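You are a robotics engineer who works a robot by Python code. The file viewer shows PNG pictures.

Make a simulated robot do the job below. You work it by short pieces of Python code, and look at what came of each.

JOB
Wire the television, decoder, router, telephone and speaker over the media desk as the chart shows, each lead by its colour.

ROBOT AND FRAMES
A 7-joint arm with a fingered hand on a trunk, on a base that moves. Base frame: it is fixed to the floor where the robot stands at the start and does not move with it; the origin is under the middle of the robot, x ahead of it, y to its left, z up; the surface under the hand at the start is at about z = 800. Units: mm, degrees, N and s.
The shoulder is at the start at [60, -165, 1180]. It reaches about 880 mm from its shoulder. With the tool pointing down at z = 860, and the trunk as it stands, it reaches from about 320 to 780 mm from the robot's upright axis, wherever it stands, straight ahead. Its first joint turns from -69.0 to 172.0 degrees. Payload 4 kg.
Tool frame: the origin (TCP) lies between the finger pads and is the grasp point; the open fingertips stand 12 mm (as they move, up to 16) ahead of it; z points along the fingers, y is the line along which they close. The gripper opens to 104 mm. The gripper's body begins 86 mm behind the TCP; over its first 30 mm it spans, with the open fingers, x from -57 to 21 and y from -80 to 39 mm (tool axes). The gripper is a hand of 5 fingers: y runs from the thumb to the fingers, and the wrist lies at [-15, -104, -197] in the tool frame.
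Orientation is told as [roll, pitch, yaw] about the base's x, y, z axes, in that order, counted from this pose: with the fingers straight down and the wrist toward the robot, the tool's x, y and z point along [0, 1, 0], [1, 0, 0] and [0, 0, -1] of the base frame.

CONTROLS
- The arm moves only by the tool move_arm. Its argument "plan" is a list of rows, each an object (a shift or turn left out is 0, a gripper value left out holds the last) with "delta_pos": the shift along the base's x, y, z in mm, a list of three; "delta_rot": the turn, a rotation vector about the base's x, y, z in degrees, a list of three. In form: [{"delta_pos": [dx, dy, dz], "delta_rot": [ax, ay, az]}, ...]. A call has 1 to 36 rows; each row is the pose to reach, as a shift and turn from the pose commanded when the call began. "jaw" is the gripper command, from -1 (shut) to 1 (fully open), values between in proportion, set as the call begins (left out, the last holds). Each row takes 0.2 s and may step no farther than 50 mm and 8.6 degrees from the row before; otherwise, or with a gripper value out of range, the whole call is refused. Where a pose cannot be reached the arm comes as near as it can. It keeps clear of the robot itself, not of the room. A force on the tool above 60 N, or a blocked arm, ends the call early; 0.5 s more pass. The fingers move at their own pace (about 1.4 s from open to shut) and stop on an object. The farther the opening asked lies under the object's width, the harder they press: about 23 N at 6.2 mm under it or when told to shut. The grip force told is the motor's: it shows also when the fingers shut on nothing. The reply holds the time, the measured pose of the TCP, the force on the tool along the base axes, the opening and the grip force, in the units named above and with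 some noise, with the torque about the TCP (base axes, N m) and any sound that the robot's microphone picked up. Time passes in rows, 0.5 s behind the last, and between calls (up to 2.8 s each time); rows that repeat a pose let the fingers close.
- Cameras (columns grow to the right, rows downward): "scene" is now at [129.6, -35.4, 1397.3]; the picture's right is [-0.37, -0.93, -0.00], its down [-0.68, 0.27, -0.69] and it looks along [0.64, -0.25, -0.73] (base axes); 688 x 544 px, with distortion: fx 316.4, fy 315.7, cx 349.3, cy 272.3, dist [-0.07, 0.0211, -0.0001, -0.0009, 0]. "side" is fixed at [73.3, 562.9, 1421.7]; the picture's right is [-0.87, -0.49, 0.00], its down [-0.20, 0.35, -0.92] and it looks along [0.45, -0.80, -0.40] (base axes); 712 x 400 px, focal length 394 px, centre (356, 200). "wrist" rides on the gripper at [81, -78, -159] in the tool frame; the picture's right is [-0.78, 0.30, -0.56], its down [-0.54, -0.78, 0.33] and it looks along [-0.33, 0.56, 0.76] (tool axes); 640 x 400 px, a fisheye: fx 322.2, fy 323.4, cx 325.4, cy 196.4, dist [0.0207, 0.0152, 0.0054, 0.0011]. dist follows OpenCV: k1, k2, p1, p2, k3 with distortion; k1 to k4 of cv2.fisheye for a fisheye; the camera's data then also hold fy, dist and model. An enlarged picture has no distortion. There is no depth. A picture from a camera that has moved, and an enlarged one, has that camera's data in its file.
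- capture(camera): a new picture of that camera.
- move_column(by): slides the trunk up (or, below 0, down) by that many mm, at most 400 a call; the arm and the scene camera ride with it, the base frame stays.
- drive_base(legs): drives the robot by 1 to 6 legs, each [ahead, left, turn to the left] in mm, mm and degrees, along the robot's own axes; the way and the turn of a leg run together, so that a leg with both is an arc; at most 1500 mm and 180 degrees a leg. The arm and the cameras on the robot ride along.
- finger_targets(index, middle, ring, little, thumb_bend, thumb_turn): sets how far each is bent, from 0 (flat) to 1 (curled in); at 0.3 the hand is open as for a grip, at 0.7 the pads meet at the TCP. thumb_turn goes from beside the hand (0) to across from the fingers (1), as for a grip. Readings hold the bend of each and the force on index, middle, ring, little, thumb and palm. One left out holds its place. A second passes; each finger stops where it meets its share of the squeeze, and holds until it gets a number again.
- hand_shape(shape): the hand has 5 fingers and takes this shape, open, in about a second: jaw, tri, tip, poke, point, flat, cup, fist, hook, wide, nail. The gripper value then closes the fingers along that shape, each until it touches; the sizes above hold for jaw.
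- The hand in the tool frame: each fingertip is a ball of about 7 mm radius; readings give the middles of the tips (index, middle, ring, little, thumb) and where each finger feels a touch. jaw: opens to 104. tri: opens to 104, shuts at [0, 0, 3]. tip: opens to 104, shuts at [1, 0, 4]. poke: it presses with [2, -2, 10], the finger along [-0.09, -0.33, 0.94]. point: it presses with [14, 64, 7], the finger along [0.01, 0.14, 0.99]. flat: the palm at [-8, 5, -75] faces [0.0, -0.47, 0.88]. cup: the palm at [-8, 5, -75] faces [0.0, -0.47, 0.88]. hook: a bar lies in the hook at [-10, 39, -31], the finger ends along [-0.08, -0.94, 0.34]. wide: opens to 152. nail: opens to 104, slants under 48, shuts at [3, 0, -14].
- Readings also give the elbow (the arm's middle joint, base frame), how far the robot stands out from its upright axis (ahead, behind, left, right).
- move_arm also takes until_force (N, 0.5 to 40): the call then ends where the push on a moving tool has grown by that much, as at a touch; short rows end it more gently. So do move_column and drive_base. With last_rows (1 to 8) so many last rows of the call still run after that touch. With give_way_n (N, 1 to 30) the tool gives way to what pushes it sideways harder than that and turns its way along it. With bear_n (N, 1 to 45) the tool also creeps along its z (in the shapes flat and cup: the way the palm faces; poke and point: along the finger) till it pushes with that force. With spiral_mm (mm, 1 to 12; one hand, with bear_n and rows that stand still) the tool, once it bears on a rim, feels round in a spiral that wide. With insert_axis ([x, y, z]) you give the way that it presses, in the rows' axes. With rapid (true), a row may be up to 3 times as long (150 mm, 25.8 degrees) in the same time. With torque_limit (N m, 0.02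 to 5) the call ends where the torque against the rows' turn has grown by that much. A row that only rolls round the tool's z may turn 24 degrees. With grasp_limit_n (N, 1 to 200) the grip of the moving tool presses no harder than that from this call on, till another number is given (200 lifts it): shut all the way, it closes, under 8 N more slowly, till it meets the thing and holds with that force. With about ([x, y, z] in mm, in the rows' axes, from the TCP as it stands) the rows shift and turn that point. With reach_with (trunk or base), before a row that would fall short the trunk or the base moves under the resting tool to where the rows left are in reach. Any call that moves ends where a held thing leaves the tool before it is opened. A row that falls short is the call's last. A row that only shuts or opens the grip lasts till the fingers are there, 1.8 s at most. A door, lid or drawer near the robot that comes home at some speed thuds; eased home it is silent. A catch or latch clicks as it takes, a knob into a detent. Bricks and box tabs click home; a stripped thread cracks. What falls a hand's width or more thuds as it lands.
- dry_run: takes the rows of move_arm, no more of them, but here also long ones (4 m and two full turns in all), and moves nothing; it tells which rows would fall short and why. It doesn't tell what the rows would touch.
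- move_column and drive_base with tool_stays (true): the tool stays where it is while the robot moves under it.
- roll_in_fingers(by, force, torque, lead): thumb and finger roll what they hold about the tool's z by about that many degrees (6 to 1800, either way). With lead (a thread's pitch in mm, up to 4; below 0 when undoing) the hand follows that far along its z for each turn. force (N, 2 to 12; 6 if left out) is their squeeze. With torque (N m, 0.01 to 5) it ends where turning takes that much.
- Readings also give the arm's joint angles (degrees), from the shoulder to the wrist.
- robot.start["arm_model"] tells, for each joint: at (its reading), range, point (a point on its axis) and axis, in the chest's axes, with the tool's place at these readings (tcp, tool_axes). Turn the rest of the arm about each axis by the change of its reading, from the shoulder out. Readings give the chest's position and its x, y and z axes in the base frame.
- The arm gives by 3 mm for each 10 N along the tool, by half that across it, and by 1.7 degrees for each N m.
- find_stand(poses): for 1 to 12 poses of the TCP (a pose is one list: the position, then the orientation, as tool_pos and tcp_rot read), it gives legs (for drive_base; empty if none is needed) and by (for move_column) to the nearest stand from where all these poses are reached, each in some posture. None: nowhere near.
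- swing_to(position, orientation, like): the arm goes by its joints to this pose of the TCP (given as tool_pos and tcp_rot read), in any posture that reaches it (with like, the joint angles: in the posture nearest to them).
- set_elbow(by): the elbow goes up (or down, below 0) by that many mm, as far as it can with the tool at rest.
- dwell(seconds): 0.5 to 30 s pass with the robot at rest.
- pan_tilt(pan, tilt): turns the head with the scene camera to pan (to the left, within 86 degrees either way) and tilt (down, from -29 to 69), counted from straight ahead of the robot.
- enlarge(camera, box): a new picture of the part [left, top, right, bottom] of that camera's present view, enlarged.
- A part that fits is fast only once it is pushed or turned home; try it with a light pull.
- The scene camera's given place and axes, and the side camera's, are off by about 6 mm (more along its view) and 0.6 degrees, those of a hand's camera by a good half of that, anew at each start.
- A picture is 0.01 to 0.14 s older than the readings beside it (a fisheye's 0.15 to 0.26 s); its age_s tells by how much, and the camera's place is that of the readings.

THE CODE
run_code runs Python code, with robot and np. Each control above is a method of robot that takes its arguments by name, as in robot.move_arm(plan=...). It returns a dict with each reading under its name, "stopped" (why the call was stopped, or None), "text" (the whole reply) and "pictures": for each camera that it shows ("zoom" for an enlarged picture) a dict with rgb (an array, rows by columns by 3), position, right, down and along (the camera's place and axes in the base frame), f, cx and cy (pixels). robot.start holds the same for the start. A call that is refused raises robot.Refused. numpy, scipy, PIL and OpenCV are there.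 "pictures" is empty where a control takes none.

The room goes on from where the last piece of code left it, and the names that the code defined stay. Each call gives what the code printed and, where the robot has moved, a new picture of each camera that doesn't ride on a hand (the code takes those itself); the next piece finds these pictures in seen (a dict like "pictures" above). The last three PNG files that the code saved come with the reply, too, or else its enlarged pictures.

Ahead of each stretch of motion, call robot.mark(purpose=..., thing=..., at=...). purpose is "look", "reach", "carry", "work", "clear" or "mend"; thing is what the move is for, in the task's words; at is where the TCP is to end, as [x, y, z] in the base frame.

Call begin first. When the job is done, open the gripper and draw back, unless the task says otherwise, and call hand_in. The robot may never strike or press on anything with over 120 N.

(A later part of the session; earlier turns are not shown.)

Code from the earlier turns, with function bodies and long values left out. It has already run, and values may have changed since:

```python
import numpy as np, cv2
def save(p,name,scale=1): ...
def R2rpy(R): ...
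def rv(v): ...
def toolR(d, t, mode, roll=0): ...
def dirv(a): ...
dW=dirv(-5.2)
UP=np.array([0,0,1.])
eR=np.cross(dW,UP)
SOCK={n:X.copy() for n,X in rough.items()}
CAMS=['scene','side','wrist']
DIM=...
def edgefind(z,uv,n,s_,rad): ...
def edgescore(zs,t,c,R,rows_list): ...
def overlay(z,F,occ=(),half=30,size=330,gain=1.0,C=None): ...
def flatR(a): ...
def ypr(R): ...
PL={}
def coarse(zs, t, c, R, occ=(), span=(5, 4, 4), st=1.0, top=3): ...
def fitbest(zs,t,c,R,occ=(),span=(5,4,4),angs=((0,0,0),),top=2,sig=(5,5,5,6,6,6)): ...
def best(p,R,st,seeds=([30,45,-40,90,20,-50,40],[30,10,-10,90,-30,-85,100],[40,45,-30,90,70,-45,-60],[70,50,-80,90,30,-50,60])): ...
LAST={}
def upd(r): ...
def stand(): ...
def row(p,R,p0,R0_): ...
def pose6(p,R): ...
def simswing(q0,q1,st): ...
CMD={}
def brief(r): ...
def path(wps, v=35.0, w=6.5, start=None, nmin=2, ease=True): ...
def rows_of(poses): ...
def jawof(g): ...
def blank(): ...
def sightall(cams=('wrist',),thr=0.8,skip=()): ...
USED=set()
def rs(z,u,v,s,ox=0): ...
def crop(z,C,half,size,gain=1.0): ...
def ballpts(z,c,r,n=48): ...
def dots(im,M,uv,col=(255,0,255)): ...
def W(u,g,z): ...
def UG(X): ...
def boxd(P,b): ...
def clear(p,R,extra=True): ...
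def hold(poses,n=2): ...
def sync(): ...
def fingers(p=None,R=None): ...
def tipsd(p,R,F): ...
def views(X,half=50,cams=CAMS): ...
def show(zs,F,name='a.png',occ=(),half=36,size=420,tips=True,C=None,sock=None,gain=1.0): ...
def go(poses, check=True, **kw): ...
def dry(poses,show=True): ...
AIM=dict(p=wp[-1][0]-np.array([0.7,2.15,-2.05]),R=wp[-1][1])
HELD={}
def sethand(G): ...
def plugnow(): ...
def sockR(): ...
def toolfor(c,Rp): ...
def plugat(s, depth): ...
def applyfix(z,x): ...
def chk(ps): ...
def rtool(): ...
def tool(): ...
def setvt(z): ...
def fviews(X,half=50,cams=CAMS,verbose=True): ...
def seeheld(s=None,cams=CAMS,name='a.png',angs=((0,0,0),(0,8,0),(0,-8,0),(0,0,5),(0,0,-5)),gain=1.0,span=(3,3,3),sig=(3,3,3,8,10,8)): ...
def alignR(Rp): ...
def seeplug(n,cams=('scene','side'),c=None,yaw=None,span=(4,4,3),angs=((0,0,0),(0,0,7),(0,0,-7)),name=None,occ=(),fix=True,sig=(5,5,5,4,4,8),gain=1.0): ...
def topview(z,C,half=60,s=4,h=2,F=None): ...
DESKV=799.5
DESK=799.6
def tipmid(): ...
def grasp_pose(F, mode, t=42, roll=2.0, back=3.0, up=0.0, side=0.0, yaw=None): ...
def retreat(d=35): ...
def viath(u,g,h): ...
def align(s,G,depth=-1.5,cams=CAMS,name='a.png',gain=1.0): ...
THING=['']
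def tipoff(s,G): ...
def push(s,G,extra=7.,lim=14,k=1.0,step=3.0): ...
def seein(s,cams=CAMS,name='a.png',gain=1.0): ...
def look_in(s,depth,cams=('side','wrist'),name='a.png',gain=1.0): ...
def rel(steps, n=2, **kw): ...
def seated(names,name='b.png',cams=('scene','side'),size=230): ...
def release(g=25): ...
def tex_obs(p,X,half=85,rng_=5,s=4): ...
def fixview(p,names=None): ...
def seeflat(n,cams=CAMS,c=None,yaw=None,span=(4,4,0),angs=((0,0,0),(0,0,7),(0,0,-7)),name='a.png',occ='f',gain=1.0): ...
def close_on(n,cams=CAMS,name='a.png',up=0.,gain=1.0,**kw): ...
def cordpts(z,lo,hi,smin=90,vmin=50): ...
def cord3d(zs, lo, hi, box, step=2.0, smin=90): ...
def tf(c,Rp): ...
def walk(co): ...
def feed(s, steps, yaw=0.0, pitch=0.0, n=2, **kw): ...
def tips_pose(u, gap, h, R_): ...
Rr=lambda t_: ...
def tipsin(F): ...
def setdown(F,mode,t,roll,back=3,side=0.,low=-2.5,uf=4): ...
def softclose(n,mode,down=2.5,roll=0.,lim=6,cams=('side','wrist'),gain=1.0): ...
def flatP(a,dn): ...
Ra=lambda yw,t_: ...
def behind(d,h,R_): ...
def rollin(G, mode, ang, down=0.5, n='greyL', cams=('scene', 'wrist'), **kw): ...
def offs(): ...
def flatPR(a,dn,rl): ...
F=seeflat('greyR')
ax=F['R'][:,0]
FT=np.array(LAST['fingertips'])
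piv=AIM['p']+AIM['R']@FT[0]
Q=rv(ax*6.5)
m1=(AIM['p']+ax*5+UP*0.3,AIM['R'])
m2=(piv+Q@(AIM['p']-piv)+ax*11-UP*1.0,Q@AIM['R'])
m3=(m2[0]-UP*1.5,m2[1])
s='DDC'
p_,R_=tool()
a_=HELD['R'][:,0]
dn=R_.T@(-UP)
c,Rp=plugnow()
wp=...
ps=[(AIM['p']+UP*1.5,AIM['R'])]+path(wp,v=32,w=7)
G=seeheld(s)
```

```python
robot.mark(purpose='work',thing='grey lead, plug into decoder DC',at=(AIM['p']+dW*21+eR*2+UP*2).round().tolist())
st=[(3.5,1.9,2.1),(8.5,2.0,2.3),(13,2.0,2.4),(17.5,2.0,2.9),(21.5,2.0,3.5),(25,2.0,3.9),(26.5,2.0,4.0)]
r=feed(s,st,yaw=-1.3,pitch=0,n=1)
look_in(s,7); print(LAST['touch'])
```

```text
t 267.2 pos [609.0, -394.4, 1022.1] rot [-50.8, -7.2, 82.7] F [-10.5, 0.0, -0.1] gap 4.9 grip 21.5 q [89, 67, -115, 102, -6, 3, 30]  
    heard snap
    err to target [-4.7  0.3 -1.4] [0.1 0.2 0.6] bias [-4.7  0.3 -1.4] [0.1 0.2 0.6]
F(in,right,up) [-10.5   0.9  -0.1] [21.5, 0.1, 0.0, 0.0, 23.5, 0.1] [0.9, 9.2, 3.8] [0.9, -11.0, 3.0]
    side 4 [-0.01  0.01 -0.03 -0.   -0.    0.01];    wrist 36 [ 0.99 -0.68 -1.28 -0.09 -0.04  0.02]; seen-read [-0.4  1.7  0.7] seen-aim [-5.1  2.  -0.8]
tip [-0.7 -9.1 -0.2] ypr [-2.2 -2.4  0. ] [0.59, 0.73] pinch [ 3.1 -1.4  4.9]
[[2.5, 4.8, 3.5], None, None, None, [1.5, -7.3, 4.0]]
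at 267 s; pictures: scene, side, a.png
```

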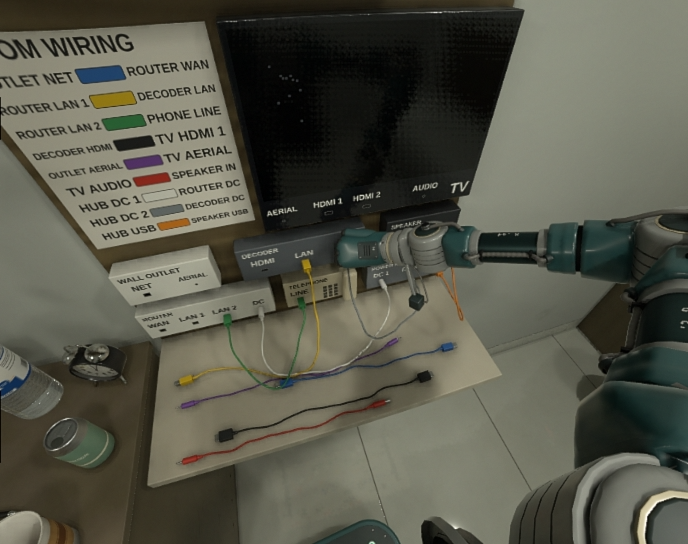

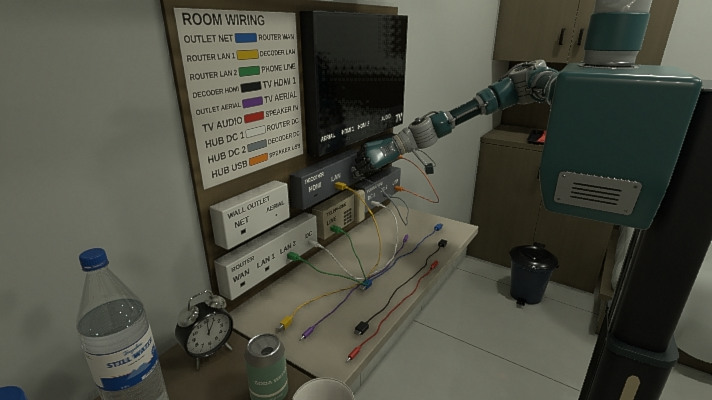

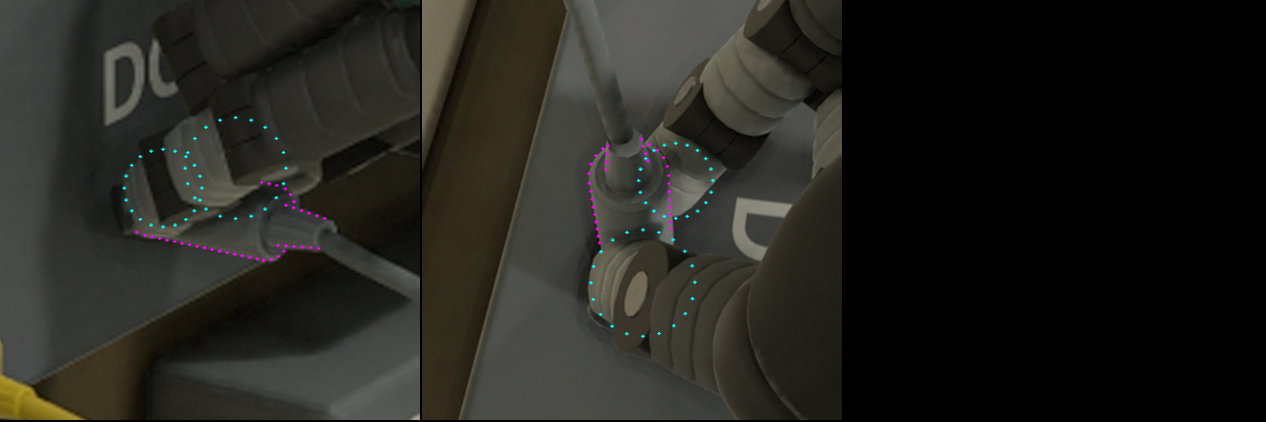

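```python
robot.mark(purpose='work',thing='grey lead, plug in decoder DC (light pull)',at=(AIM['p']-dW*9).round().tolist())
r=feed(s,[(-3.5,0,-0.5),(-7,0,-1),(-9.5,0,-1)])
look_in(s,9)
F=seeflat('redR',cams=('scene','side'),c=W(341,276,806),yaw=-94,span=(4,4,0),occ=(),name='c.png')
ims=[]
for C in (W(341,285,DESK),):
    zs=fviews(C,70,('scene','side')); ims+=[topview(z,C,50,7,h=0) for z in zs]
save(np.hstack(ims),'b.png')
```

```text
t 268.4 pos [608.2, -395.4, 1022.5] rot [-51.2, -7.2, 82.6] F [4.9, 1.5, -2.8] gap 3.7 grip 22.5 q [89, 68, -114, 104, -6, 2, 30]  
    err to target [ 4.  -1.5 -0. ] [ 0.  -0.1  0.4] bias [ 4.  -1.5 -0. ] [ 0.  -0.1  0.4]
F(in,right,up) [ 4.2 -2.1 -2.2] [19.8, 0.1, 0.0, 0.0, 16.5, 0.1] [1.5, 8.9, 3.6] [-0.2, -10.7, 3.1]
    side 4 [-0.01  0.01 -0.04 -0.   -0.    0.01];    wrist 35 [ 0.43 -0.41 -0.25  0.07 -0.18  0.03]; seen-read [-0.6  2.4 -0.1] seen-aim [ 3.3  0.9 -0.2]
tip [ 0.2 -8.6  0.2] ypr [-2.8 -1.4  0. ] [0.67, 0.88] pinch [ 3.  -1.1  4.7]
    scene 4 [-0.04  0.02  0.02 -0.01 -0.01  0.  ];    side 4 [-0.01  0.01 -0.04 -0.   -0.    0.01]; seen-read [-0.6  2.4 -0.1] seen-aim [ 3.3  0.9 -0.2]
redR u,gap,z [340.  276.5 805.5] ypr [-94.3  -0.7  -0. ] desk 799.6 [0.87, 0.84] sd [0.1  0.05 0.1  0.01 0.46 0.22]
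    scene 4 [-0.04  0.02  0.02 -0.01 -0.01  0.01];    side 4 [-0.01  0.01 -0.04 -0.   -0.    0.01]; seen-read [-0.6  2.4 -0.1] seen-aim [ 3.3  0.9 -0.2]
at 268 s; pictures: scene, side, a.png, c.png, b.png
```

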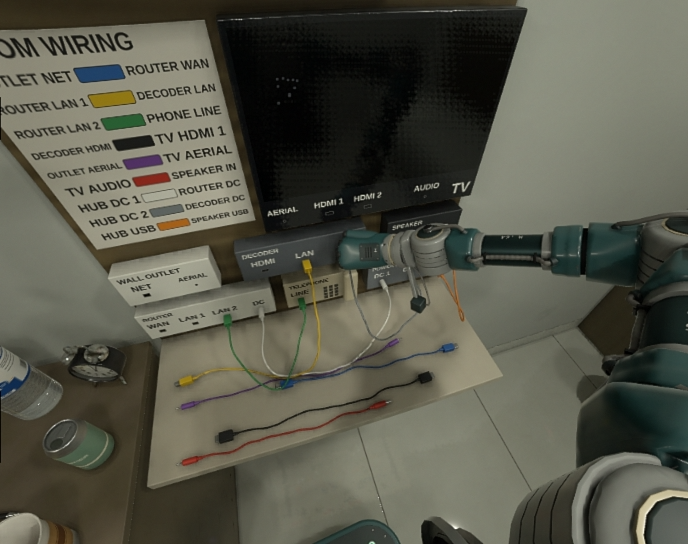

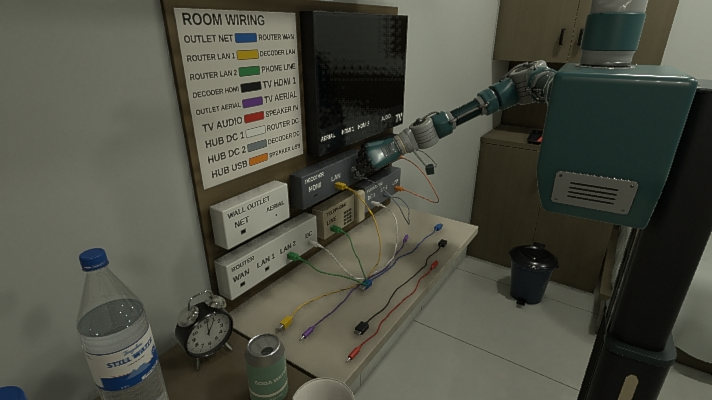

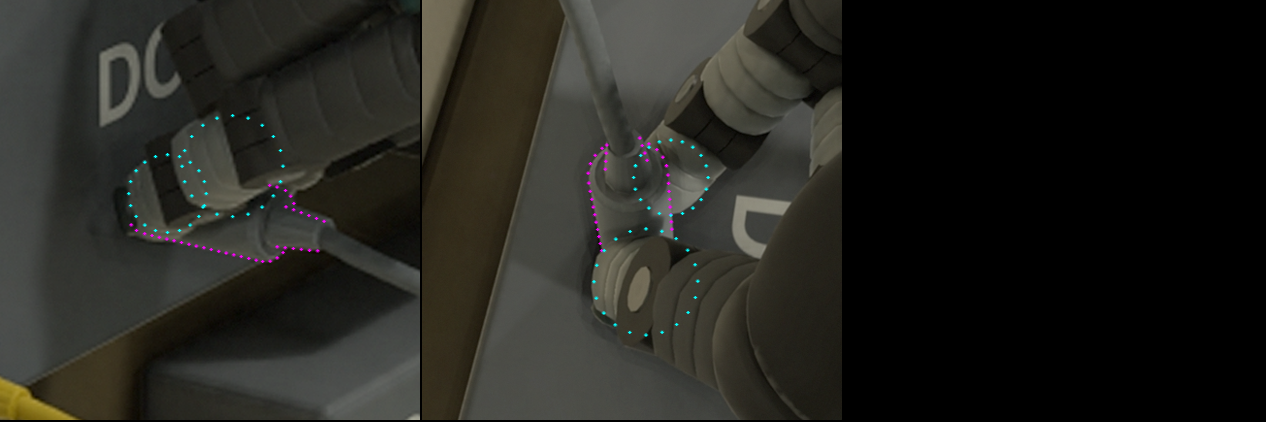

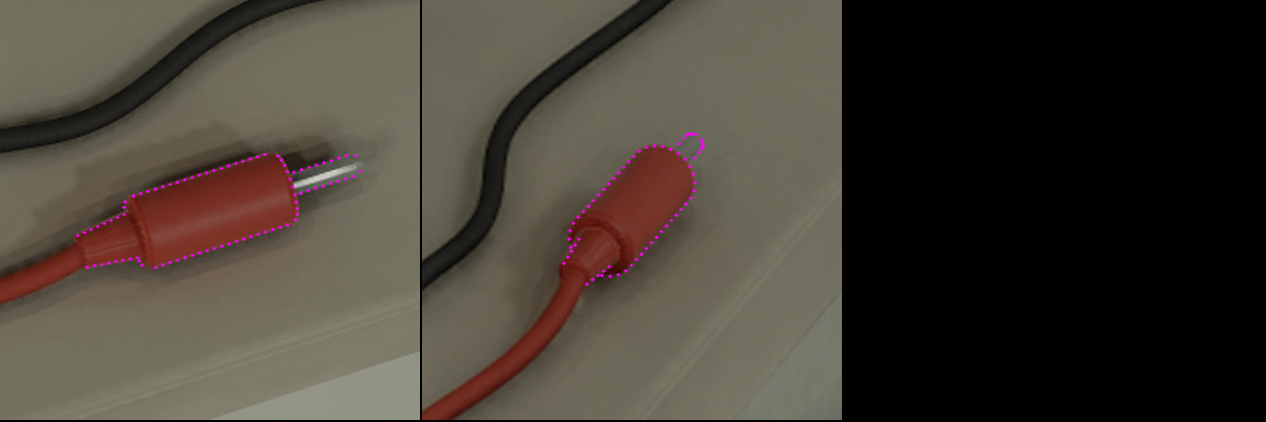

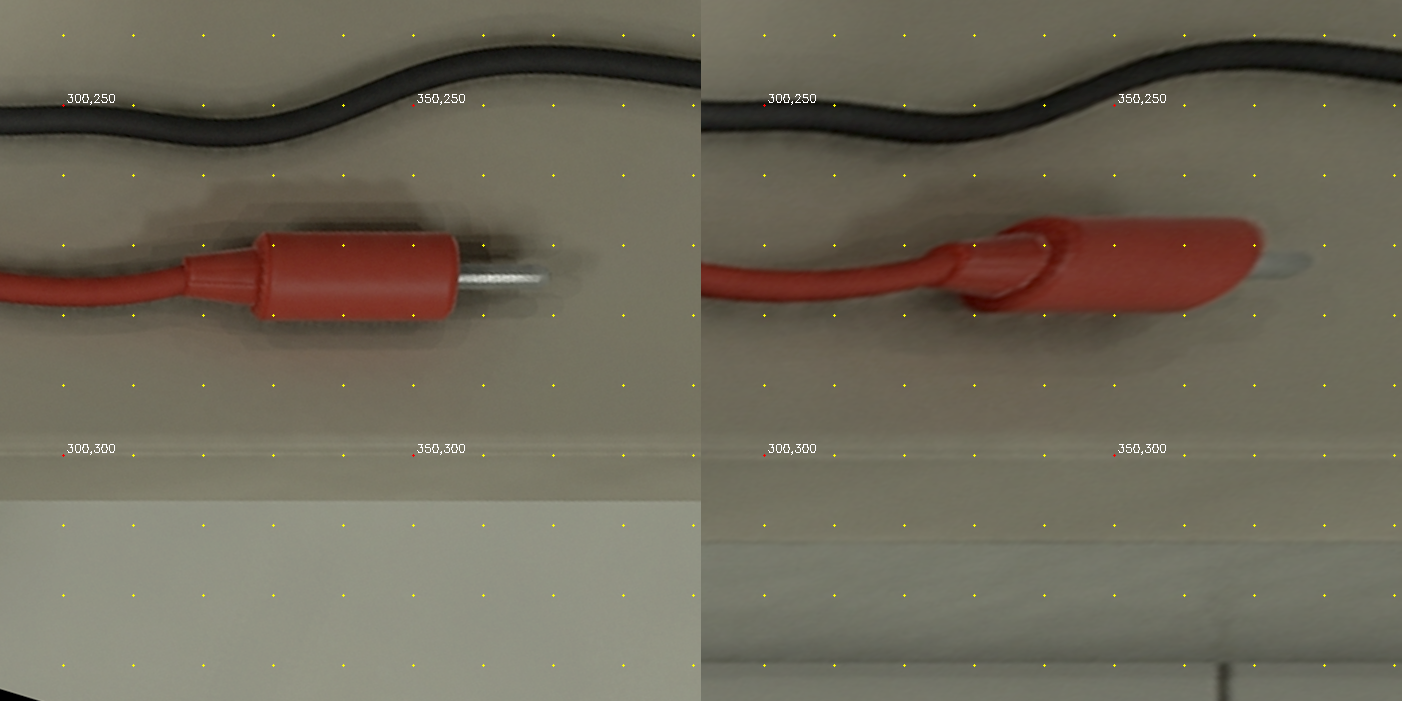

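```python
USED.add('DDC')
robot.mark(purpose='clear',thing='grey lead, plug in decoder DC',at=retreat(45)[0].round().tolist())
CMD.update(AIM); go([(AIM['p']+dW*2.5,AIM['R'])]*2,jaw=jawof(19),check=False)
THING[0]='red lead, plug'
F=PL['redR']
gp=grasp_pose(F,'B',t=50,roll=-4,back=4); hv=grasp_pose(F,'B',t=50,roll=-4,back=5,up=12,side=-0.5)
Hc=gp[1].T@(F['c']-gp[0]); HR=gp[1].T@F['R']
edge=tf(W(340,298,805.5),flatPR(-94.75,0,18)); print(R2rpy(edge[1]).round(),clear(*edge))
wps=[(AIM['p']-dW*24+UP*16,toolR(dirv(-10),50,'B',5)),(W(335,130,1005),toolR(dirv(-40),48,'B',3)),(W(332,240,915),toolR(dirv(-78),48,'B',3)),(hv[0]+UP*18,hv[1]),hv]
ps=path(wps); chk(ps)
far=[gp,edge,tf(W(380,250,900),flatPR(-70,0,8)),tf(W(460,150,1000),flatPR(-35,0,0)),tf(SOCK['SIN']-dW*45,flatPR(-4.75,0,0)),tf(SOCK['SIN']-dW*14,flatPR(-4.75,0,0))]
print(robot.dry_run(plan=rows_of(ps+far))['text']); print([clear(*a) for a in far])
if dry(hold(ps,2)):
    robot.mark(purpose='reach',thing='red lead, right plug',at=gp[0].round().tolist())
    go(hold(ps,2)); F=seeflat('redR')
```

```text
t 269.3 pos [606.7, -395.3, 1022.3] rot [-51.2, -7.3, 82.5] F [0.5, -0.4, 0.0] gap 15.3 grip 0.2 q [88, 68, -114, 104, -6, 2, 30]  
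    err to target [-0.  -1.2 -0.2] [ 0.1 -0.2  0.3] bias [-0.  -1.2 -0.2] [ 0.1 -0.2  0.3]
[-51. -22.  -5.] (240.5, 'plugLINE', -5.4)
rows 17 min clearance (17.5, 'plugDDC') desk 21.3
every row is in reach
fingertips at the last pose, as now bent (base frame): [[592.0, -524.0, 1018.0], [548.0, -540.0, 1064.0], [553.0, -543.0, 1081.0], [556.0, -545.0, 1093.0], [590.0, -553.0, 1019.0]]
[(207.9, 'plugLINE', 9.3), (240.5, 'plugLINE', -5.4), (198.4, 'handset', 99.3), (127.3, 'plugDDC', 203.6), (50.7, 'plugSUSB', 217.9), (21.0, 'spk', 217.9)]
dry: 19 every row is in reach
t 273.6 pos [345.7, -363.0, 823.5] rot [-50.2, -4.0, -4.2] F [0.5, 0.0, 0.1] gap 18.8 grip 0.1 q [9, 31, -67, 111, -38, -110, 46]  
    err to target [-0.6 -0.5 -0.7] [-0.2  0.   0.1] bias [-0.6 -0.5 -0.7] [-0.2  0.   0.1]
    scene 6 [-0.03  0.02  0.05 -0.   -0.   -0.  ];    side 6 [-0.02  0.04 -0.05  0.    0.    0.01];    wrist 30 [ 0.31  1.41 -1.25  0.15  0.09  0.01]; seen-read [ 0.7 -0.2  1.7] seen-aim [ 0.1 -0.7  1. ]
redR u,gap,z [340.2 276.5 805.6] ypr [-94.8   0.1   0. ] desk 799.6 [0.97, 0.77, 0.88] sd [0.09 0.05 0.07 0.01 0.41 0.23]
   tips in plug frame [array([-3.6, 16.1, 18.3]), array([ -3.7, -16.2,  16.8])] clear (207.4, 'plugLINE', 22.2)
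at 274 s; pictures: scene, side, a.png
```

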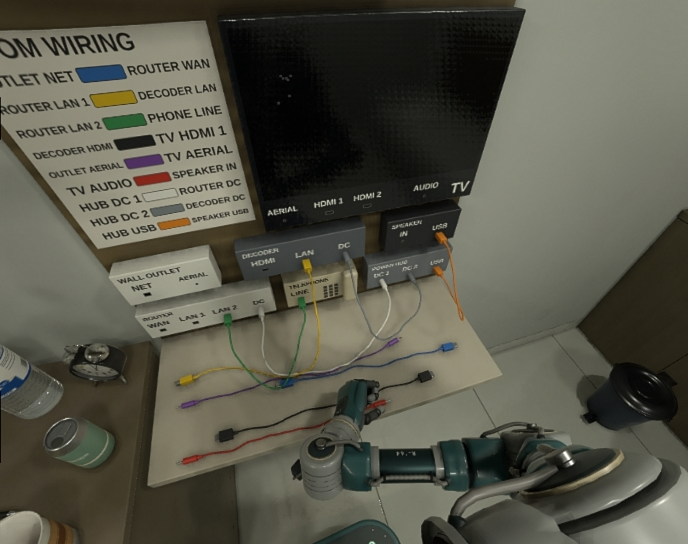

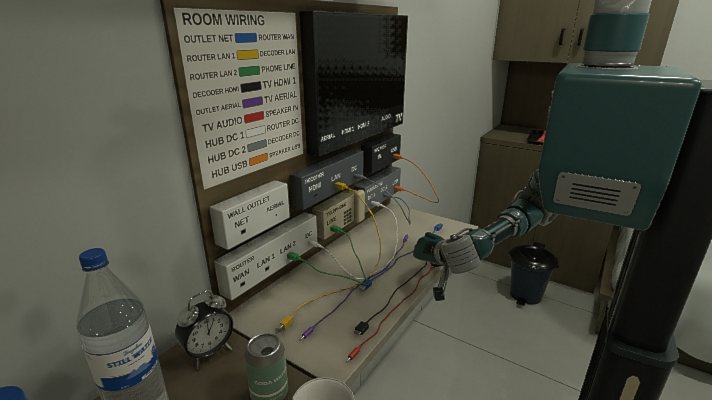

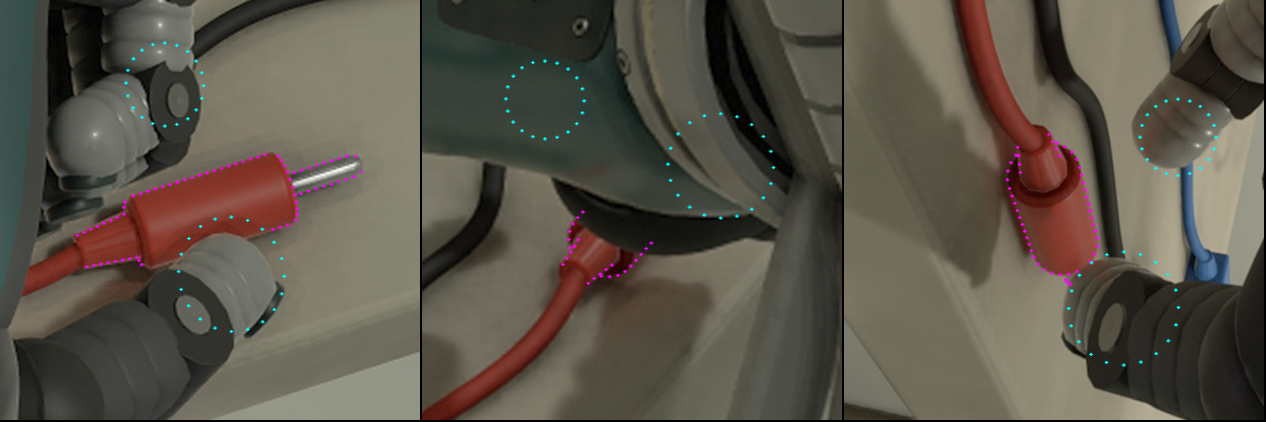

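```python
setdown(F,'B',50,-4,back=4,side=-1.0,uf=3.5)
robot.mark(purpose='carry',thing='red lead, plug (seat it in the pinch at the desk edge, then to speaker IN)',at=(SOCK['SIN']-dW*42).round().tolist())
G=softclose('redR','B',down=1.5,roll=-1.0,lim=4,cams=('scene','wrist')); offs()
```

```text
t 276.1 pos [344.9, -364.6, 810.1] rot [-50.1, -3.8, -5.1] F [-0.4, -0.8, 3.5] gap 20.3 grip 0.0 q [-1, 25, -54, 108, -47, -102, 40] STOP stopped in row 10: the force on the tool changed by as much as was asked; the commanded pose now lies on the row's line, as far along as the tool got
    err to target [-0.9 -0.9  0.4] [-0.1  0.2 -0.3] bias [0. 0. 0.] [0. 0. 0.]
[0.1, 0.1, 0.1, 0.0, 2.7, 0.0]
t 277.6 pos [347.0, -363.8, 810.5] rot [-50.0, -4.9, -5.2] F [1.4, 0.1, 4.7] gap 6.7 grip 4.1 q [-1, 25, -54, 108, -48, -102, 41]  
    err to target [2.1 0.8 1.9] [ 0.1 -0.1 -0.1] bias [2.1 0.8 1.9] [ 0.1 -0.1 -0.1]
    scene 6 [-0.04  0.05  0.07 -0.   -0.    0.  ];    wrist 30 [ 0.41  0.58 -1.28  0.09  0.06  0.02]; seen-read [-0.7  1.5  0.4] seen-aim [1.4 2.2 2.3]
redR u,gap,z [340.  278.3 805.9] ypr [-93.6  -0.7   0. ] desk 799.9 [0.83, 0.86] sd [0.11 0.08 0.14 0.01 0.64 0.33]
tips in plug frame [array([-5.1, 11.7,  2.9]), array([ -4.7, -12.2,   3.5])] forces [7.2, 0.1, 0.0, 0.1, 5.2, 0.1] F [1.4, 0.1, 4.7] [-0.15, 0.69, 5.14] touch-centre [array([ 2.3, -1.6, -4.1]), array([ 1.4,  4.8, -2.7])]
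axis beyond nominal pinch 2.08 along 4.8 tip distance 23.9
at 278 s; pictures: scene, side, a.png
```

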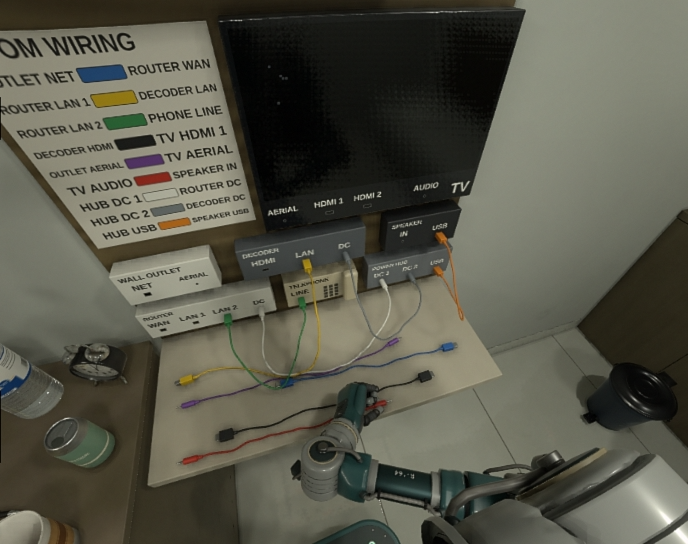

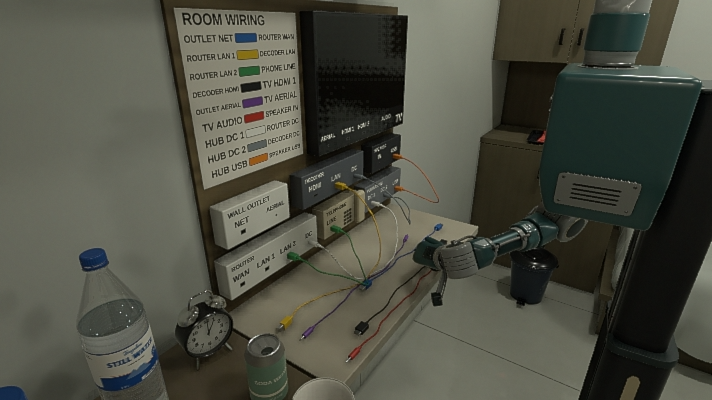

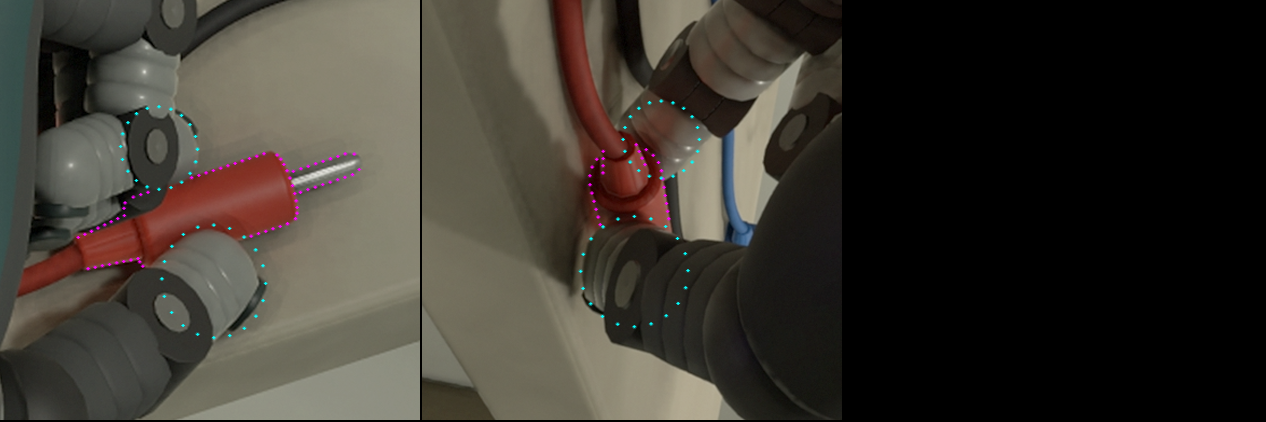

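```python
code='''
def edgeseat(n,mode,bias,u=None,roll=17,press=5.5,via=(),cams=CAMS,gap=298.):
    c,Rp=plugnow(); CMD.update(p=AIM['p']+np.array(bias),R=AIM['R']); u=UG(c)[0] if u is None else u
    yw=-94.75 if mode=='B' else 85.25; rl=roll if mode=='B' else -roll; z0=DESKV+0.1+DIM[HELD['t']][2]/2
    wp=[toolfor(c+UP*2.5,Rp)]+list(via)+[toolfor(W(u,gap-6,z0+3.2),flatPR(yw,0,rl*0.4)),toolfor(W(u,gap,z0+1.5),flatPR(yw,0,rl))]
    ps=path(wp,v=22 if via else 9,w=5); e=ps[-1]
    ps+=[(e[0]-UP*(1.5+press)*k-dW*0.,e[1]) for k in (0.3,0.55,0.8,1.0)]
    go(hold(ps,2)); return seeseat(n,cams)
def seeseat(n,cams=CAMS):
    c,Rp=plugnow(); c=c.copy(); c[2]=DESKV+0.1+DIM[HELD['t']][2]/2; zs=fviews(c,50,cams); occ=fingers()
    G=fitbest(zs,HELD['t'],c,Rp,occ,span=(3,3,1),angs=((0,0,0),(0,0,4),(0,0,-4)),top=3,sig=(2,2,1,2,2,4)); show(zs,G,'a.png',occ)
    print(n,UG(G['c']).round(1),ypr(G['R']).round(1),G['q']); tipsin(G); sethand(G); offs(); return G
def offs():
    d=HELD['c']-np.array([0.3,0,3.9]); a=HELD['R'][:,0]; e=d-a*(d@a); e[1]=0
    print('axis beyond nominal pinch %.2f'%(np.linalg.norm(e)*np.sign(e[2])),'along %.1f'%(d@a),'tip distance %.1f'%np.linalg.norm(np.subtract(LAST['fingertips'][0],LAST['fingertips'][4])))
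def flatP(a,dn): return flatR(a)@rv([0,dn,0])
def flatPR(a,dn,rl): return flatR(a)@rv([0,dn,0])@rv([rl,0,0])
'''
open('lib26.py','w').write(code); exec(code)
G=edgeseat('redR','B',(0.3,0,1.0),cams=('scene','wrist'))
```

```text
t 280.2 pos [325.2, -359.9, 805.4] rot [-50.4, -22.0, -6.0] F [1.2, -0.4, 5.1] gap 3.8 grip 4.2 q [-10, 22, -54, 103, -69, -98, 56]  
    err to target [-0.1  0.7  0. ] [-0.  -0.1  0.1] bias [0.2 0.7 1. ] [-0.  -0.1  0.1]
    scene 6 [-0.11  0.05  0.12 -0.   -0.01  0.  ];    wrist 35 [ 1.05  0.35 -0.98  0.24 -0.02  0.03]; seen-read [0.3 1.1 0.7] seen-aim [0.5 1.7 1.8]
redR [338.7 297.3 805.4] [-97.4   0.   17.1] [0.89, 0.73]
tips in plug frame [array([-5.5, 10.3, -2.8]), array([ -3. , -12.3,  -0.3])] forces [7.4, 0.0, 0.0, 0.0, 3.3, 0.0] F [1.2, -0.4, 5.1] [1.02, -0.41, 4.15] touch-centre [array([ 2.1, -2.1, -2.9]), array([-1.1,  6.2,  1.3])]
axis beyond nominal pinch -1.90 along 5.3 tip distance 22.9
at 280 s; pictures: scene, side, a.png
```

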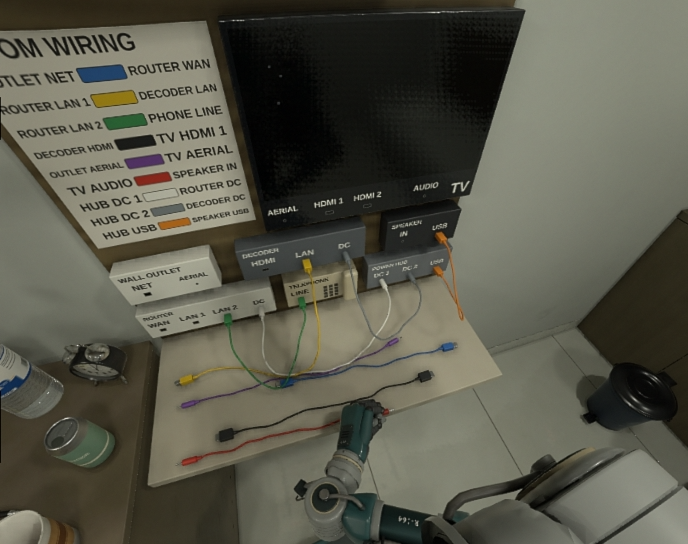

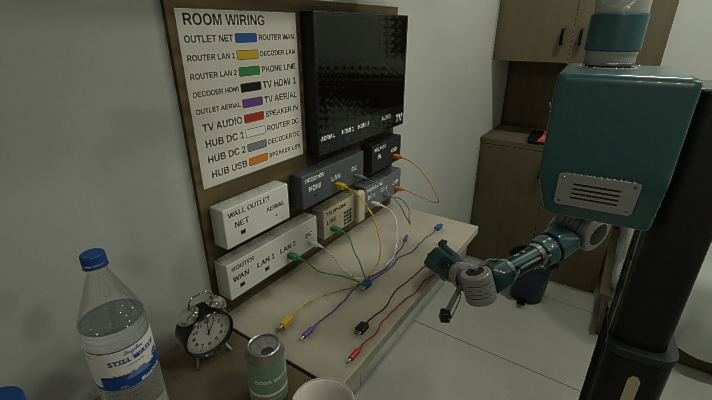

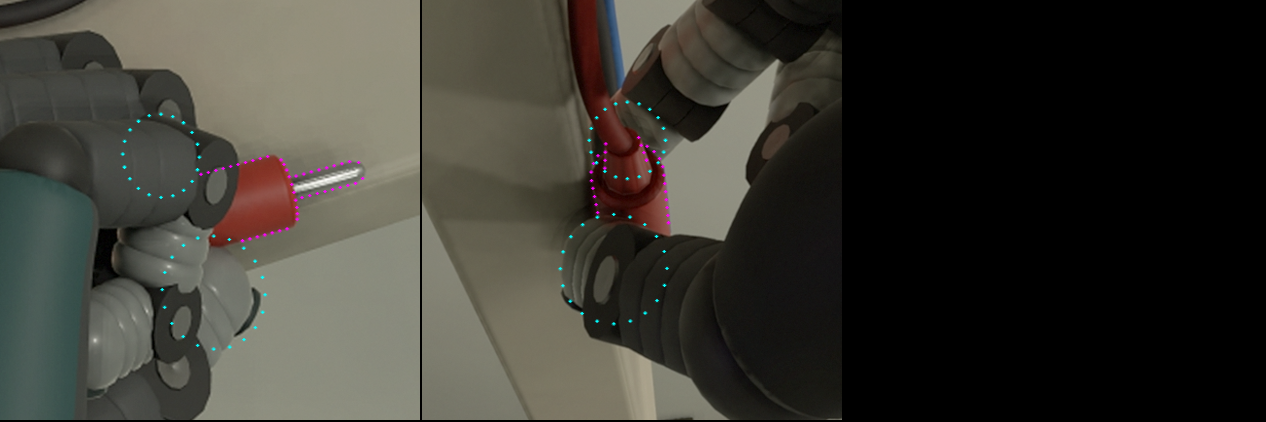

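```python
CMD.update(AIM); s='SIN'; c,Rp=plugnow()
Rend=flatPR(-4.75,0,-4)
wp=[(AIM['p']+UP*18,AIM['R']),toolfor(W(420,268,885),flatPR(-78,0,8)),toolfor(W(490,185,985),flatPR(-42,0,0)),toolfor(W(490,80,1014),flatPR(-12,0,-4)),toolfor(plugat(s,-10),Rend)]
ps=[(AIM['p']+UP*1.5,AIM['R'])]+path(wp,v=32,w=7); chk(ps); print(clear(*toolfor(plugat(s,14),Rend)))
go(hold(ps,2),grasp_limit_n=15); G=seeheld(s); tipsin(G); sethand(G); offs()
```

```text
rows 18 min clearance (45.6, 'spk') desk -10.3
(21.6, 'spk', 213.1)
t 282.1 pos [347.2, -440.6, 888.1] rot [-50.4, -12.9, 13.8] F [-0.3, 0.4, 0.0] gap 0.1 grip 12.0 q [-14, 51, -46, 129, -50, -83, 44] STOP stopped in row 8: the held thing left the tool; the commanded pose is now the measured one
    err to target [-215.9   94.8 -127. ] [  9.4  -8.5 -72.9] bias [0. 0. 0.] [0. 0. 0.]
    scene 6 [ 0.01  0.01  0.11 -0.    0.01 -0.  ];    side 6 [-0.02  0.04 -0.05  0.    0.    0.01];    wrist 12 [-2.5  -0.04  1.02  0.02 -0.3   0.17]; seen-read [-0.5  1.6 -3. ] seen-aim [-0.5  1.6 -3. ]
plug [418.6 263.1 888.4] moved in hand [3.3 3.5 3.7] [-0.1 -7.6  2.1] q [0.1, 0.33] sd [0.54 1.4  1.79 0.01 7.66 4.46]
tip to socket (right, gap, up) [ -41.73  254.47 -122.2 ] yaw,pitch,roll [-71.9   7.5   7.6]
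tips in plug frame [array([-13.4,  -2.9,  -7.4]), array([-10.5,  -6.9,  -2.7])] forces [0.0, 0.0, 0.1, 0.1, 0.0, 0.1] F [-0.3, 0.4, 0.0] [1.02, -0.41, 4.15] touch-centre [array([ 5.7,  7.9, -0.9]), array([ 2.5, -2.5,  1. ])]
axis beyond nominal pinch -4.15 along 9.3 tip distance 6.8
at 282 s; pictures: scene, side, a.png
```

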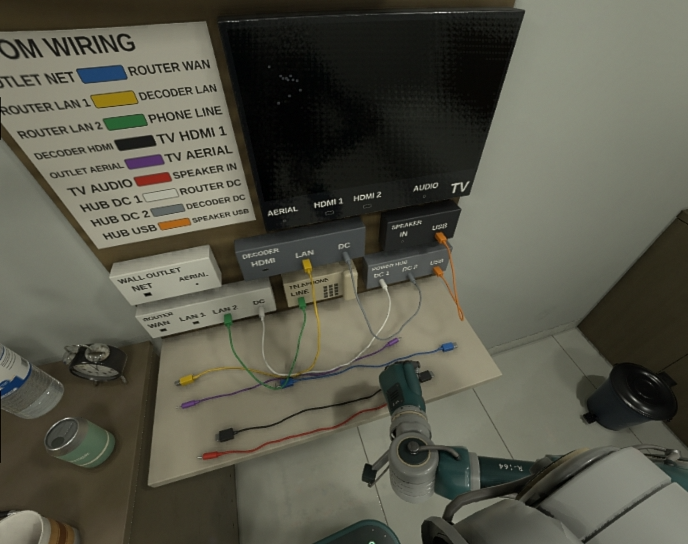

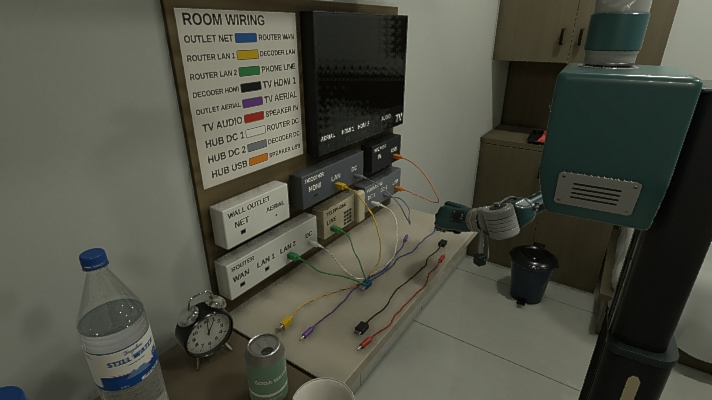

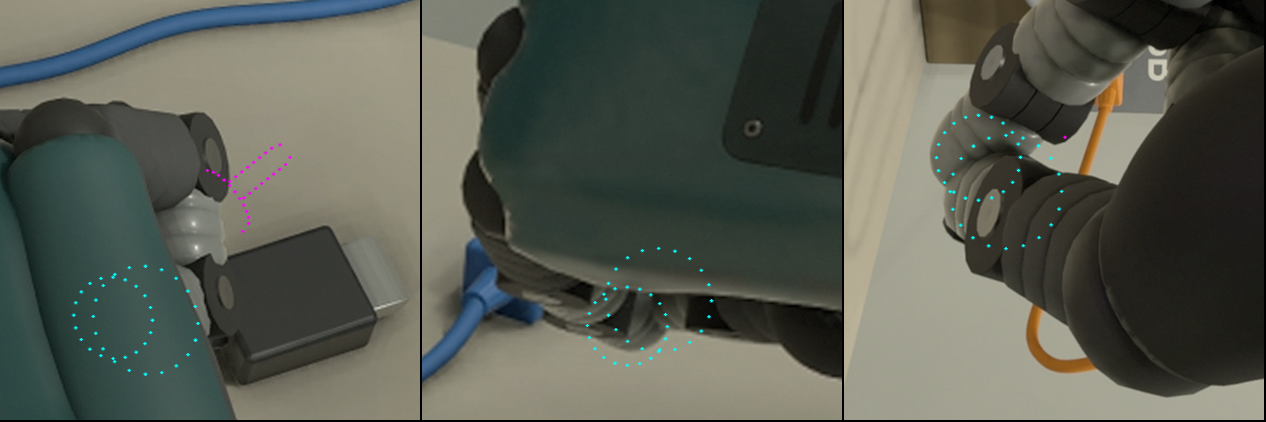

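```python
C=W(385,270,803); zs=fviews(C,100); save(np.hstack([topview(z,C,70,4) for z in zs]),'b.png')
F=seeflat('redR',cams=('side','wrist'),c=W(385,281,806),yaw=-90,span=(14,8,0),angs=((0,0,0),(0,0,10),(0,0,-10)),occ=())
```

```text
scene 6 [ 0.01  0.01  0.11 -0.    0.01 -0.  ];    side 6 [-0.02  0.04 -0.05  0.    0.    0.01];    wrist 12 [-2.5  -0.04  1.02  0.02 -0.3   0.17]; seen-read [-0.5  1.6 -3. ] seen-aim [-0.5  1.6 -3. ]
    side 6 [-0.02  0.04 -0.05  0.    0.    0.01];    wrist 12 [-2.5  -0.04  1.02  0.02 -0.3   0.17]; seen-read [-0.5  1.6 -3. ] seen-aim [-0.5  1.6 -3. ]
redR u,gap,z [375.7 281.2 805.3] ypr [-91.2  -0.6  -0. ] desk 799.4 [0.36, 0.97] sd [0.21 0.12 0.1  0.01 0.36 0.4 ]
at 282 s; pictures: b.png, a.png
```

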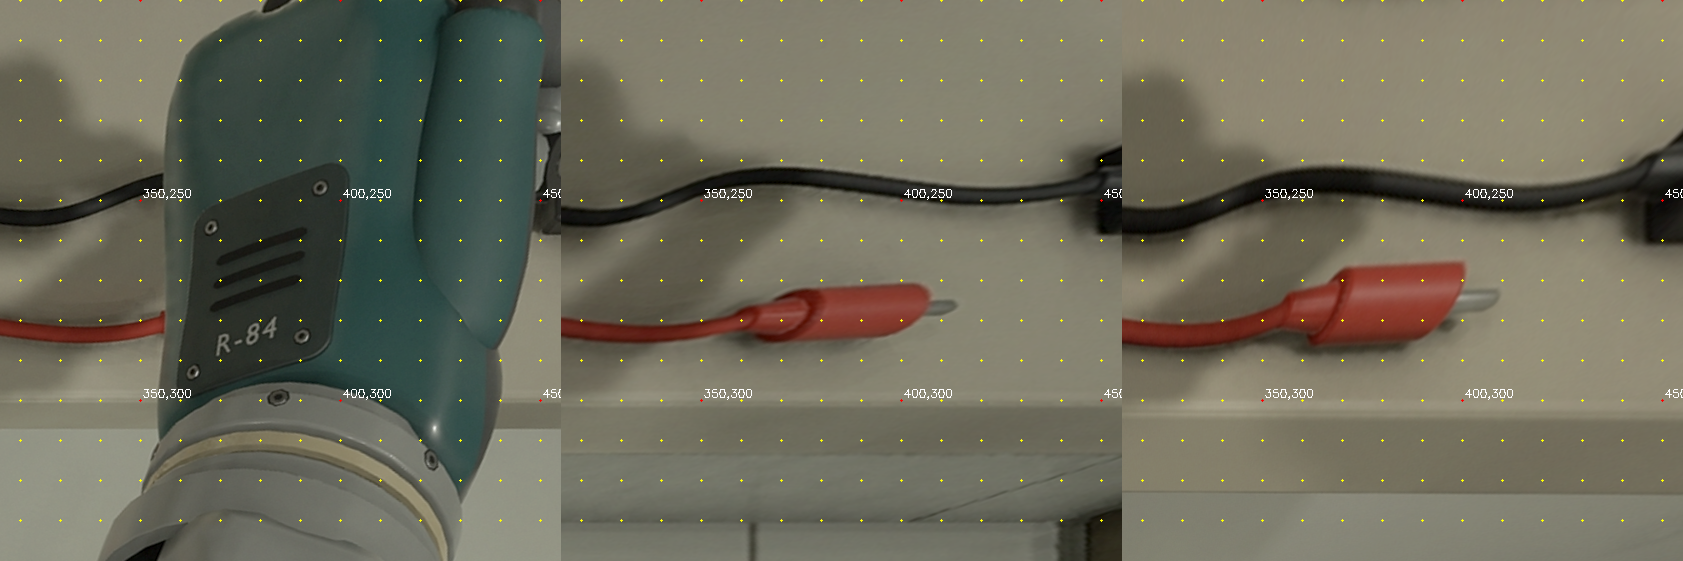

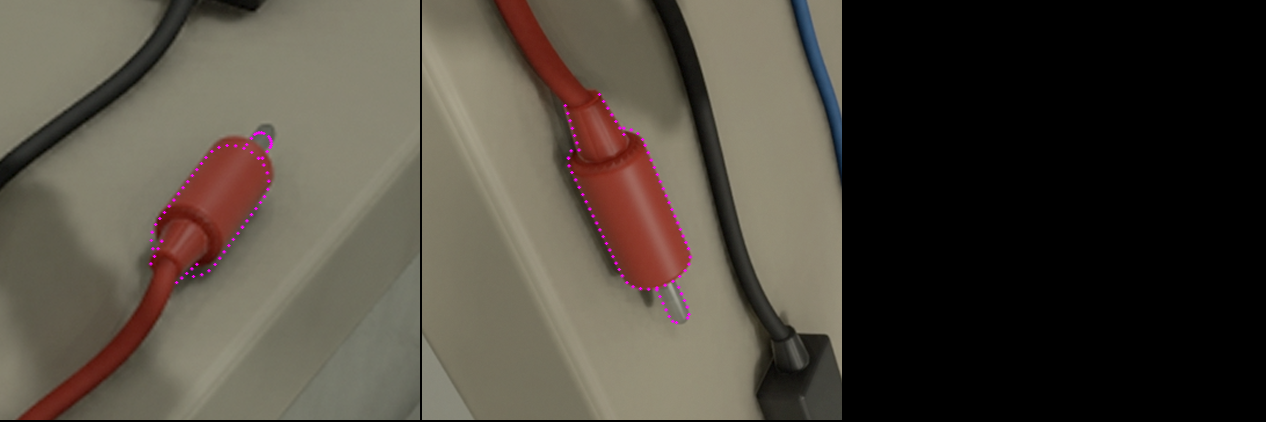

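```python
F['c']=W(378,280.7,805.55); CMD.update(AIM)
gp=grasp_pose(F,'B',t=50,roll=-4,back=3); hv=grasp_pose(F,'B',t=50,roll=-4,back=4,up=12)
ps=path([(hv[0]+UP*25+eR*10,hv[1]),hv],v=25); chk(ps)
robot.mark(purpose='mend',thing='red lead, dropped plug',at=gp[0].round().tolist())
go(hold(ps,3),jaw=jawof(20)); F=seeflat('redR',cams=('scene','wrist'))
```

```text
rows 6 min clearance (206.4, 'plugDC1') desk 21.3
t 283.9 pos [338.1, -401.6, 823.7] rot [-49.9, -4.5, -0.8] F [-1.0, 0.3, 0.2] gap 19.6 grip 0.0 q [-8, 32, -49, 115, -48, -95, 38]  
    err to target [-1.  -0.6 -0.5] [ 0.1 -0.5  0.4] bias [-1.  -0.6 -0.5] [ 0.1 -0.5  0.4]
    scene 6 [-0.04  0.03  0.07 -0.   -0.01 -0.01];    wrist 29 [ 0.13 -0.74 -0.89 -0.02  0.2   0.03]; seen-read [0.8 1.3 1.2] seen-aim [-0.2  0.7  0.7]
redR u,gap,z [378.3 280.7 805.7] ypr [-91.9   0.4   0. ] desk 799.8 [0.91, 0.79] sd [0.11 0.07 0.08 0.01 0.43 0.3 ]
   tips in plug frame [array([-4.6, 16.7, 18.6]), array([ -4.1, -17.3,  16.4])] clear (215.9, 'handset', 21.8)
at 284 s; pictures: scene, side, a.png
```

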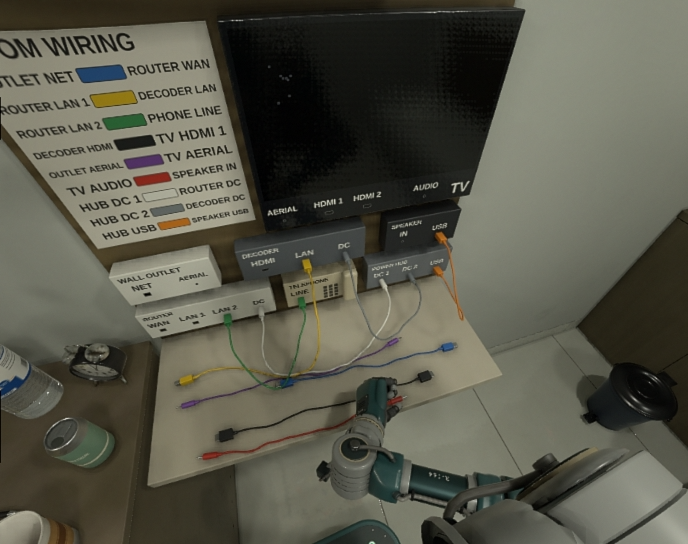

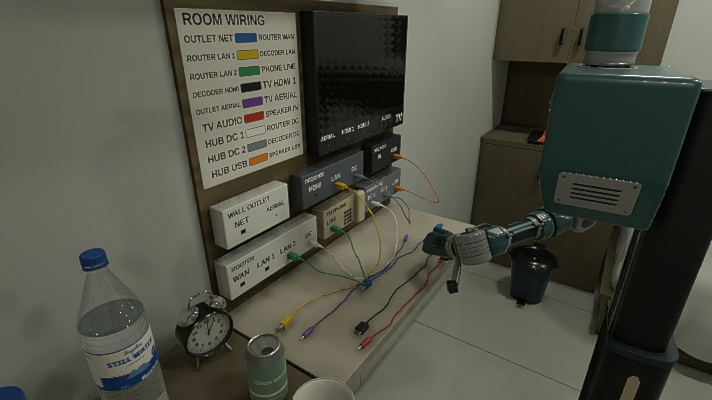

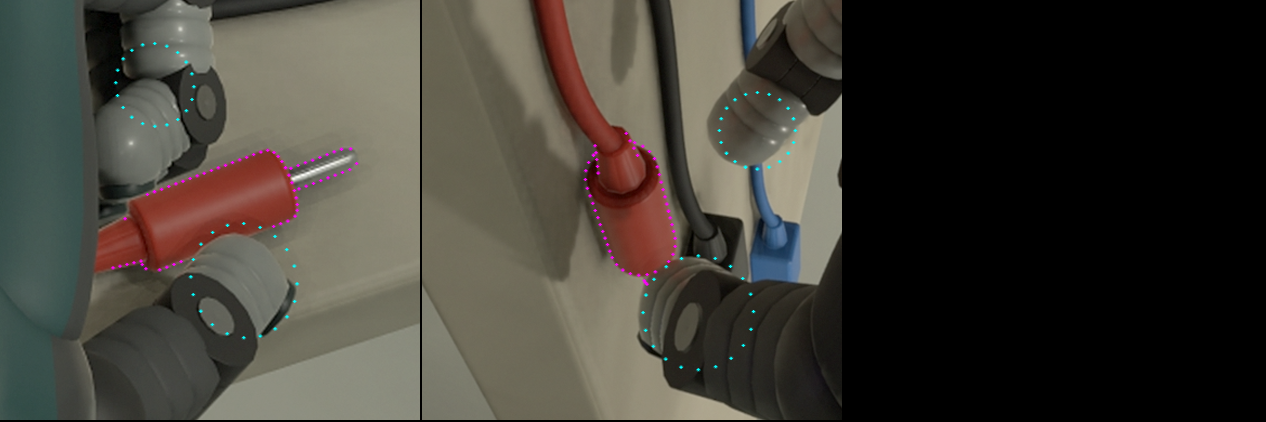

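```python
setdown(F,'B',50,-3.5,back=2.5,side=2.0,uf=3.5)
robot.mark(purpose='carry',thing='red lead, plug (seat it in the pinch at the desk edge, then to speaker IN)',at=(SOCK['SIN']-dW*42).round().tolist())
G=softclose('redR','B',down=1.2,roll=-1.0,lim=4,cams=('scene','wrist')); offs()
```

```text
t 286.2 pos [341.5, -403.0, 809.7] rot [-50.1, -3.3, -2.0] F [0.0, 0.2, 2.6] gap 20.9 grip 0.0 q [-7, 30, -48, 112, -47, -94, 38]  
    err to target [ 0.4 -0.2  0.2] [-0.1  0.2 -0.1] bias [0.2 0.5 0.9] [-0.2 -0.2  0.5]
[0.0, 0.0, 0.1, 0.0, 3.2, 0.0]
t 287.7 pos [340.0, -403.9, 810.1] rot [-50.0, -4.0, -2.2] F [-0.6, 0.5, 3.7] gap 6.2 grip 4.1 q [-7, 31, -48, 112, -47, -94, 39]  
    err to target [-1.3 -0.4  2.5] [-0.1  0.1  0.3] bias [-1.3 -0.4  2.5] [-0.1  0.1  0.3]
    scene 6 [-0.03  0.03  0.12 -0.01 -0.01 -0.  ];    wrist 28 [-0.4   0.85 -1.84  0.1   0.01 -0.08]; seen-read [0.7 0.6 0.9] seen-aim [-0.6  0.3  3.4]
redR u,gap,z [378.1 279.1 806. ] ypr [-91.4  -0.1   0. ] desk 800.1 [0.96, 0.81] sd [0.1  0.11 0.12 0.01 0.56 0.39]
tips in plug frame [array([-2. , 11.6,  2.7]), array([ -1. , -11.3,   3.3])] forces [6.8, 0.1, 0.1, 0.0, 5.6, 0.0] F [-0.6, 0.5, 3.7] [-0.06, 0.57, 4.38] touch-centre [array([ 2.3, -2.2, -4.2]), array([ 1.7,  4. , -3.1])]
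axis beyond nominal pinch 2.19 along 1.6 tip distance 22.9
at 288 s; pictures: scene, side, a.png
```

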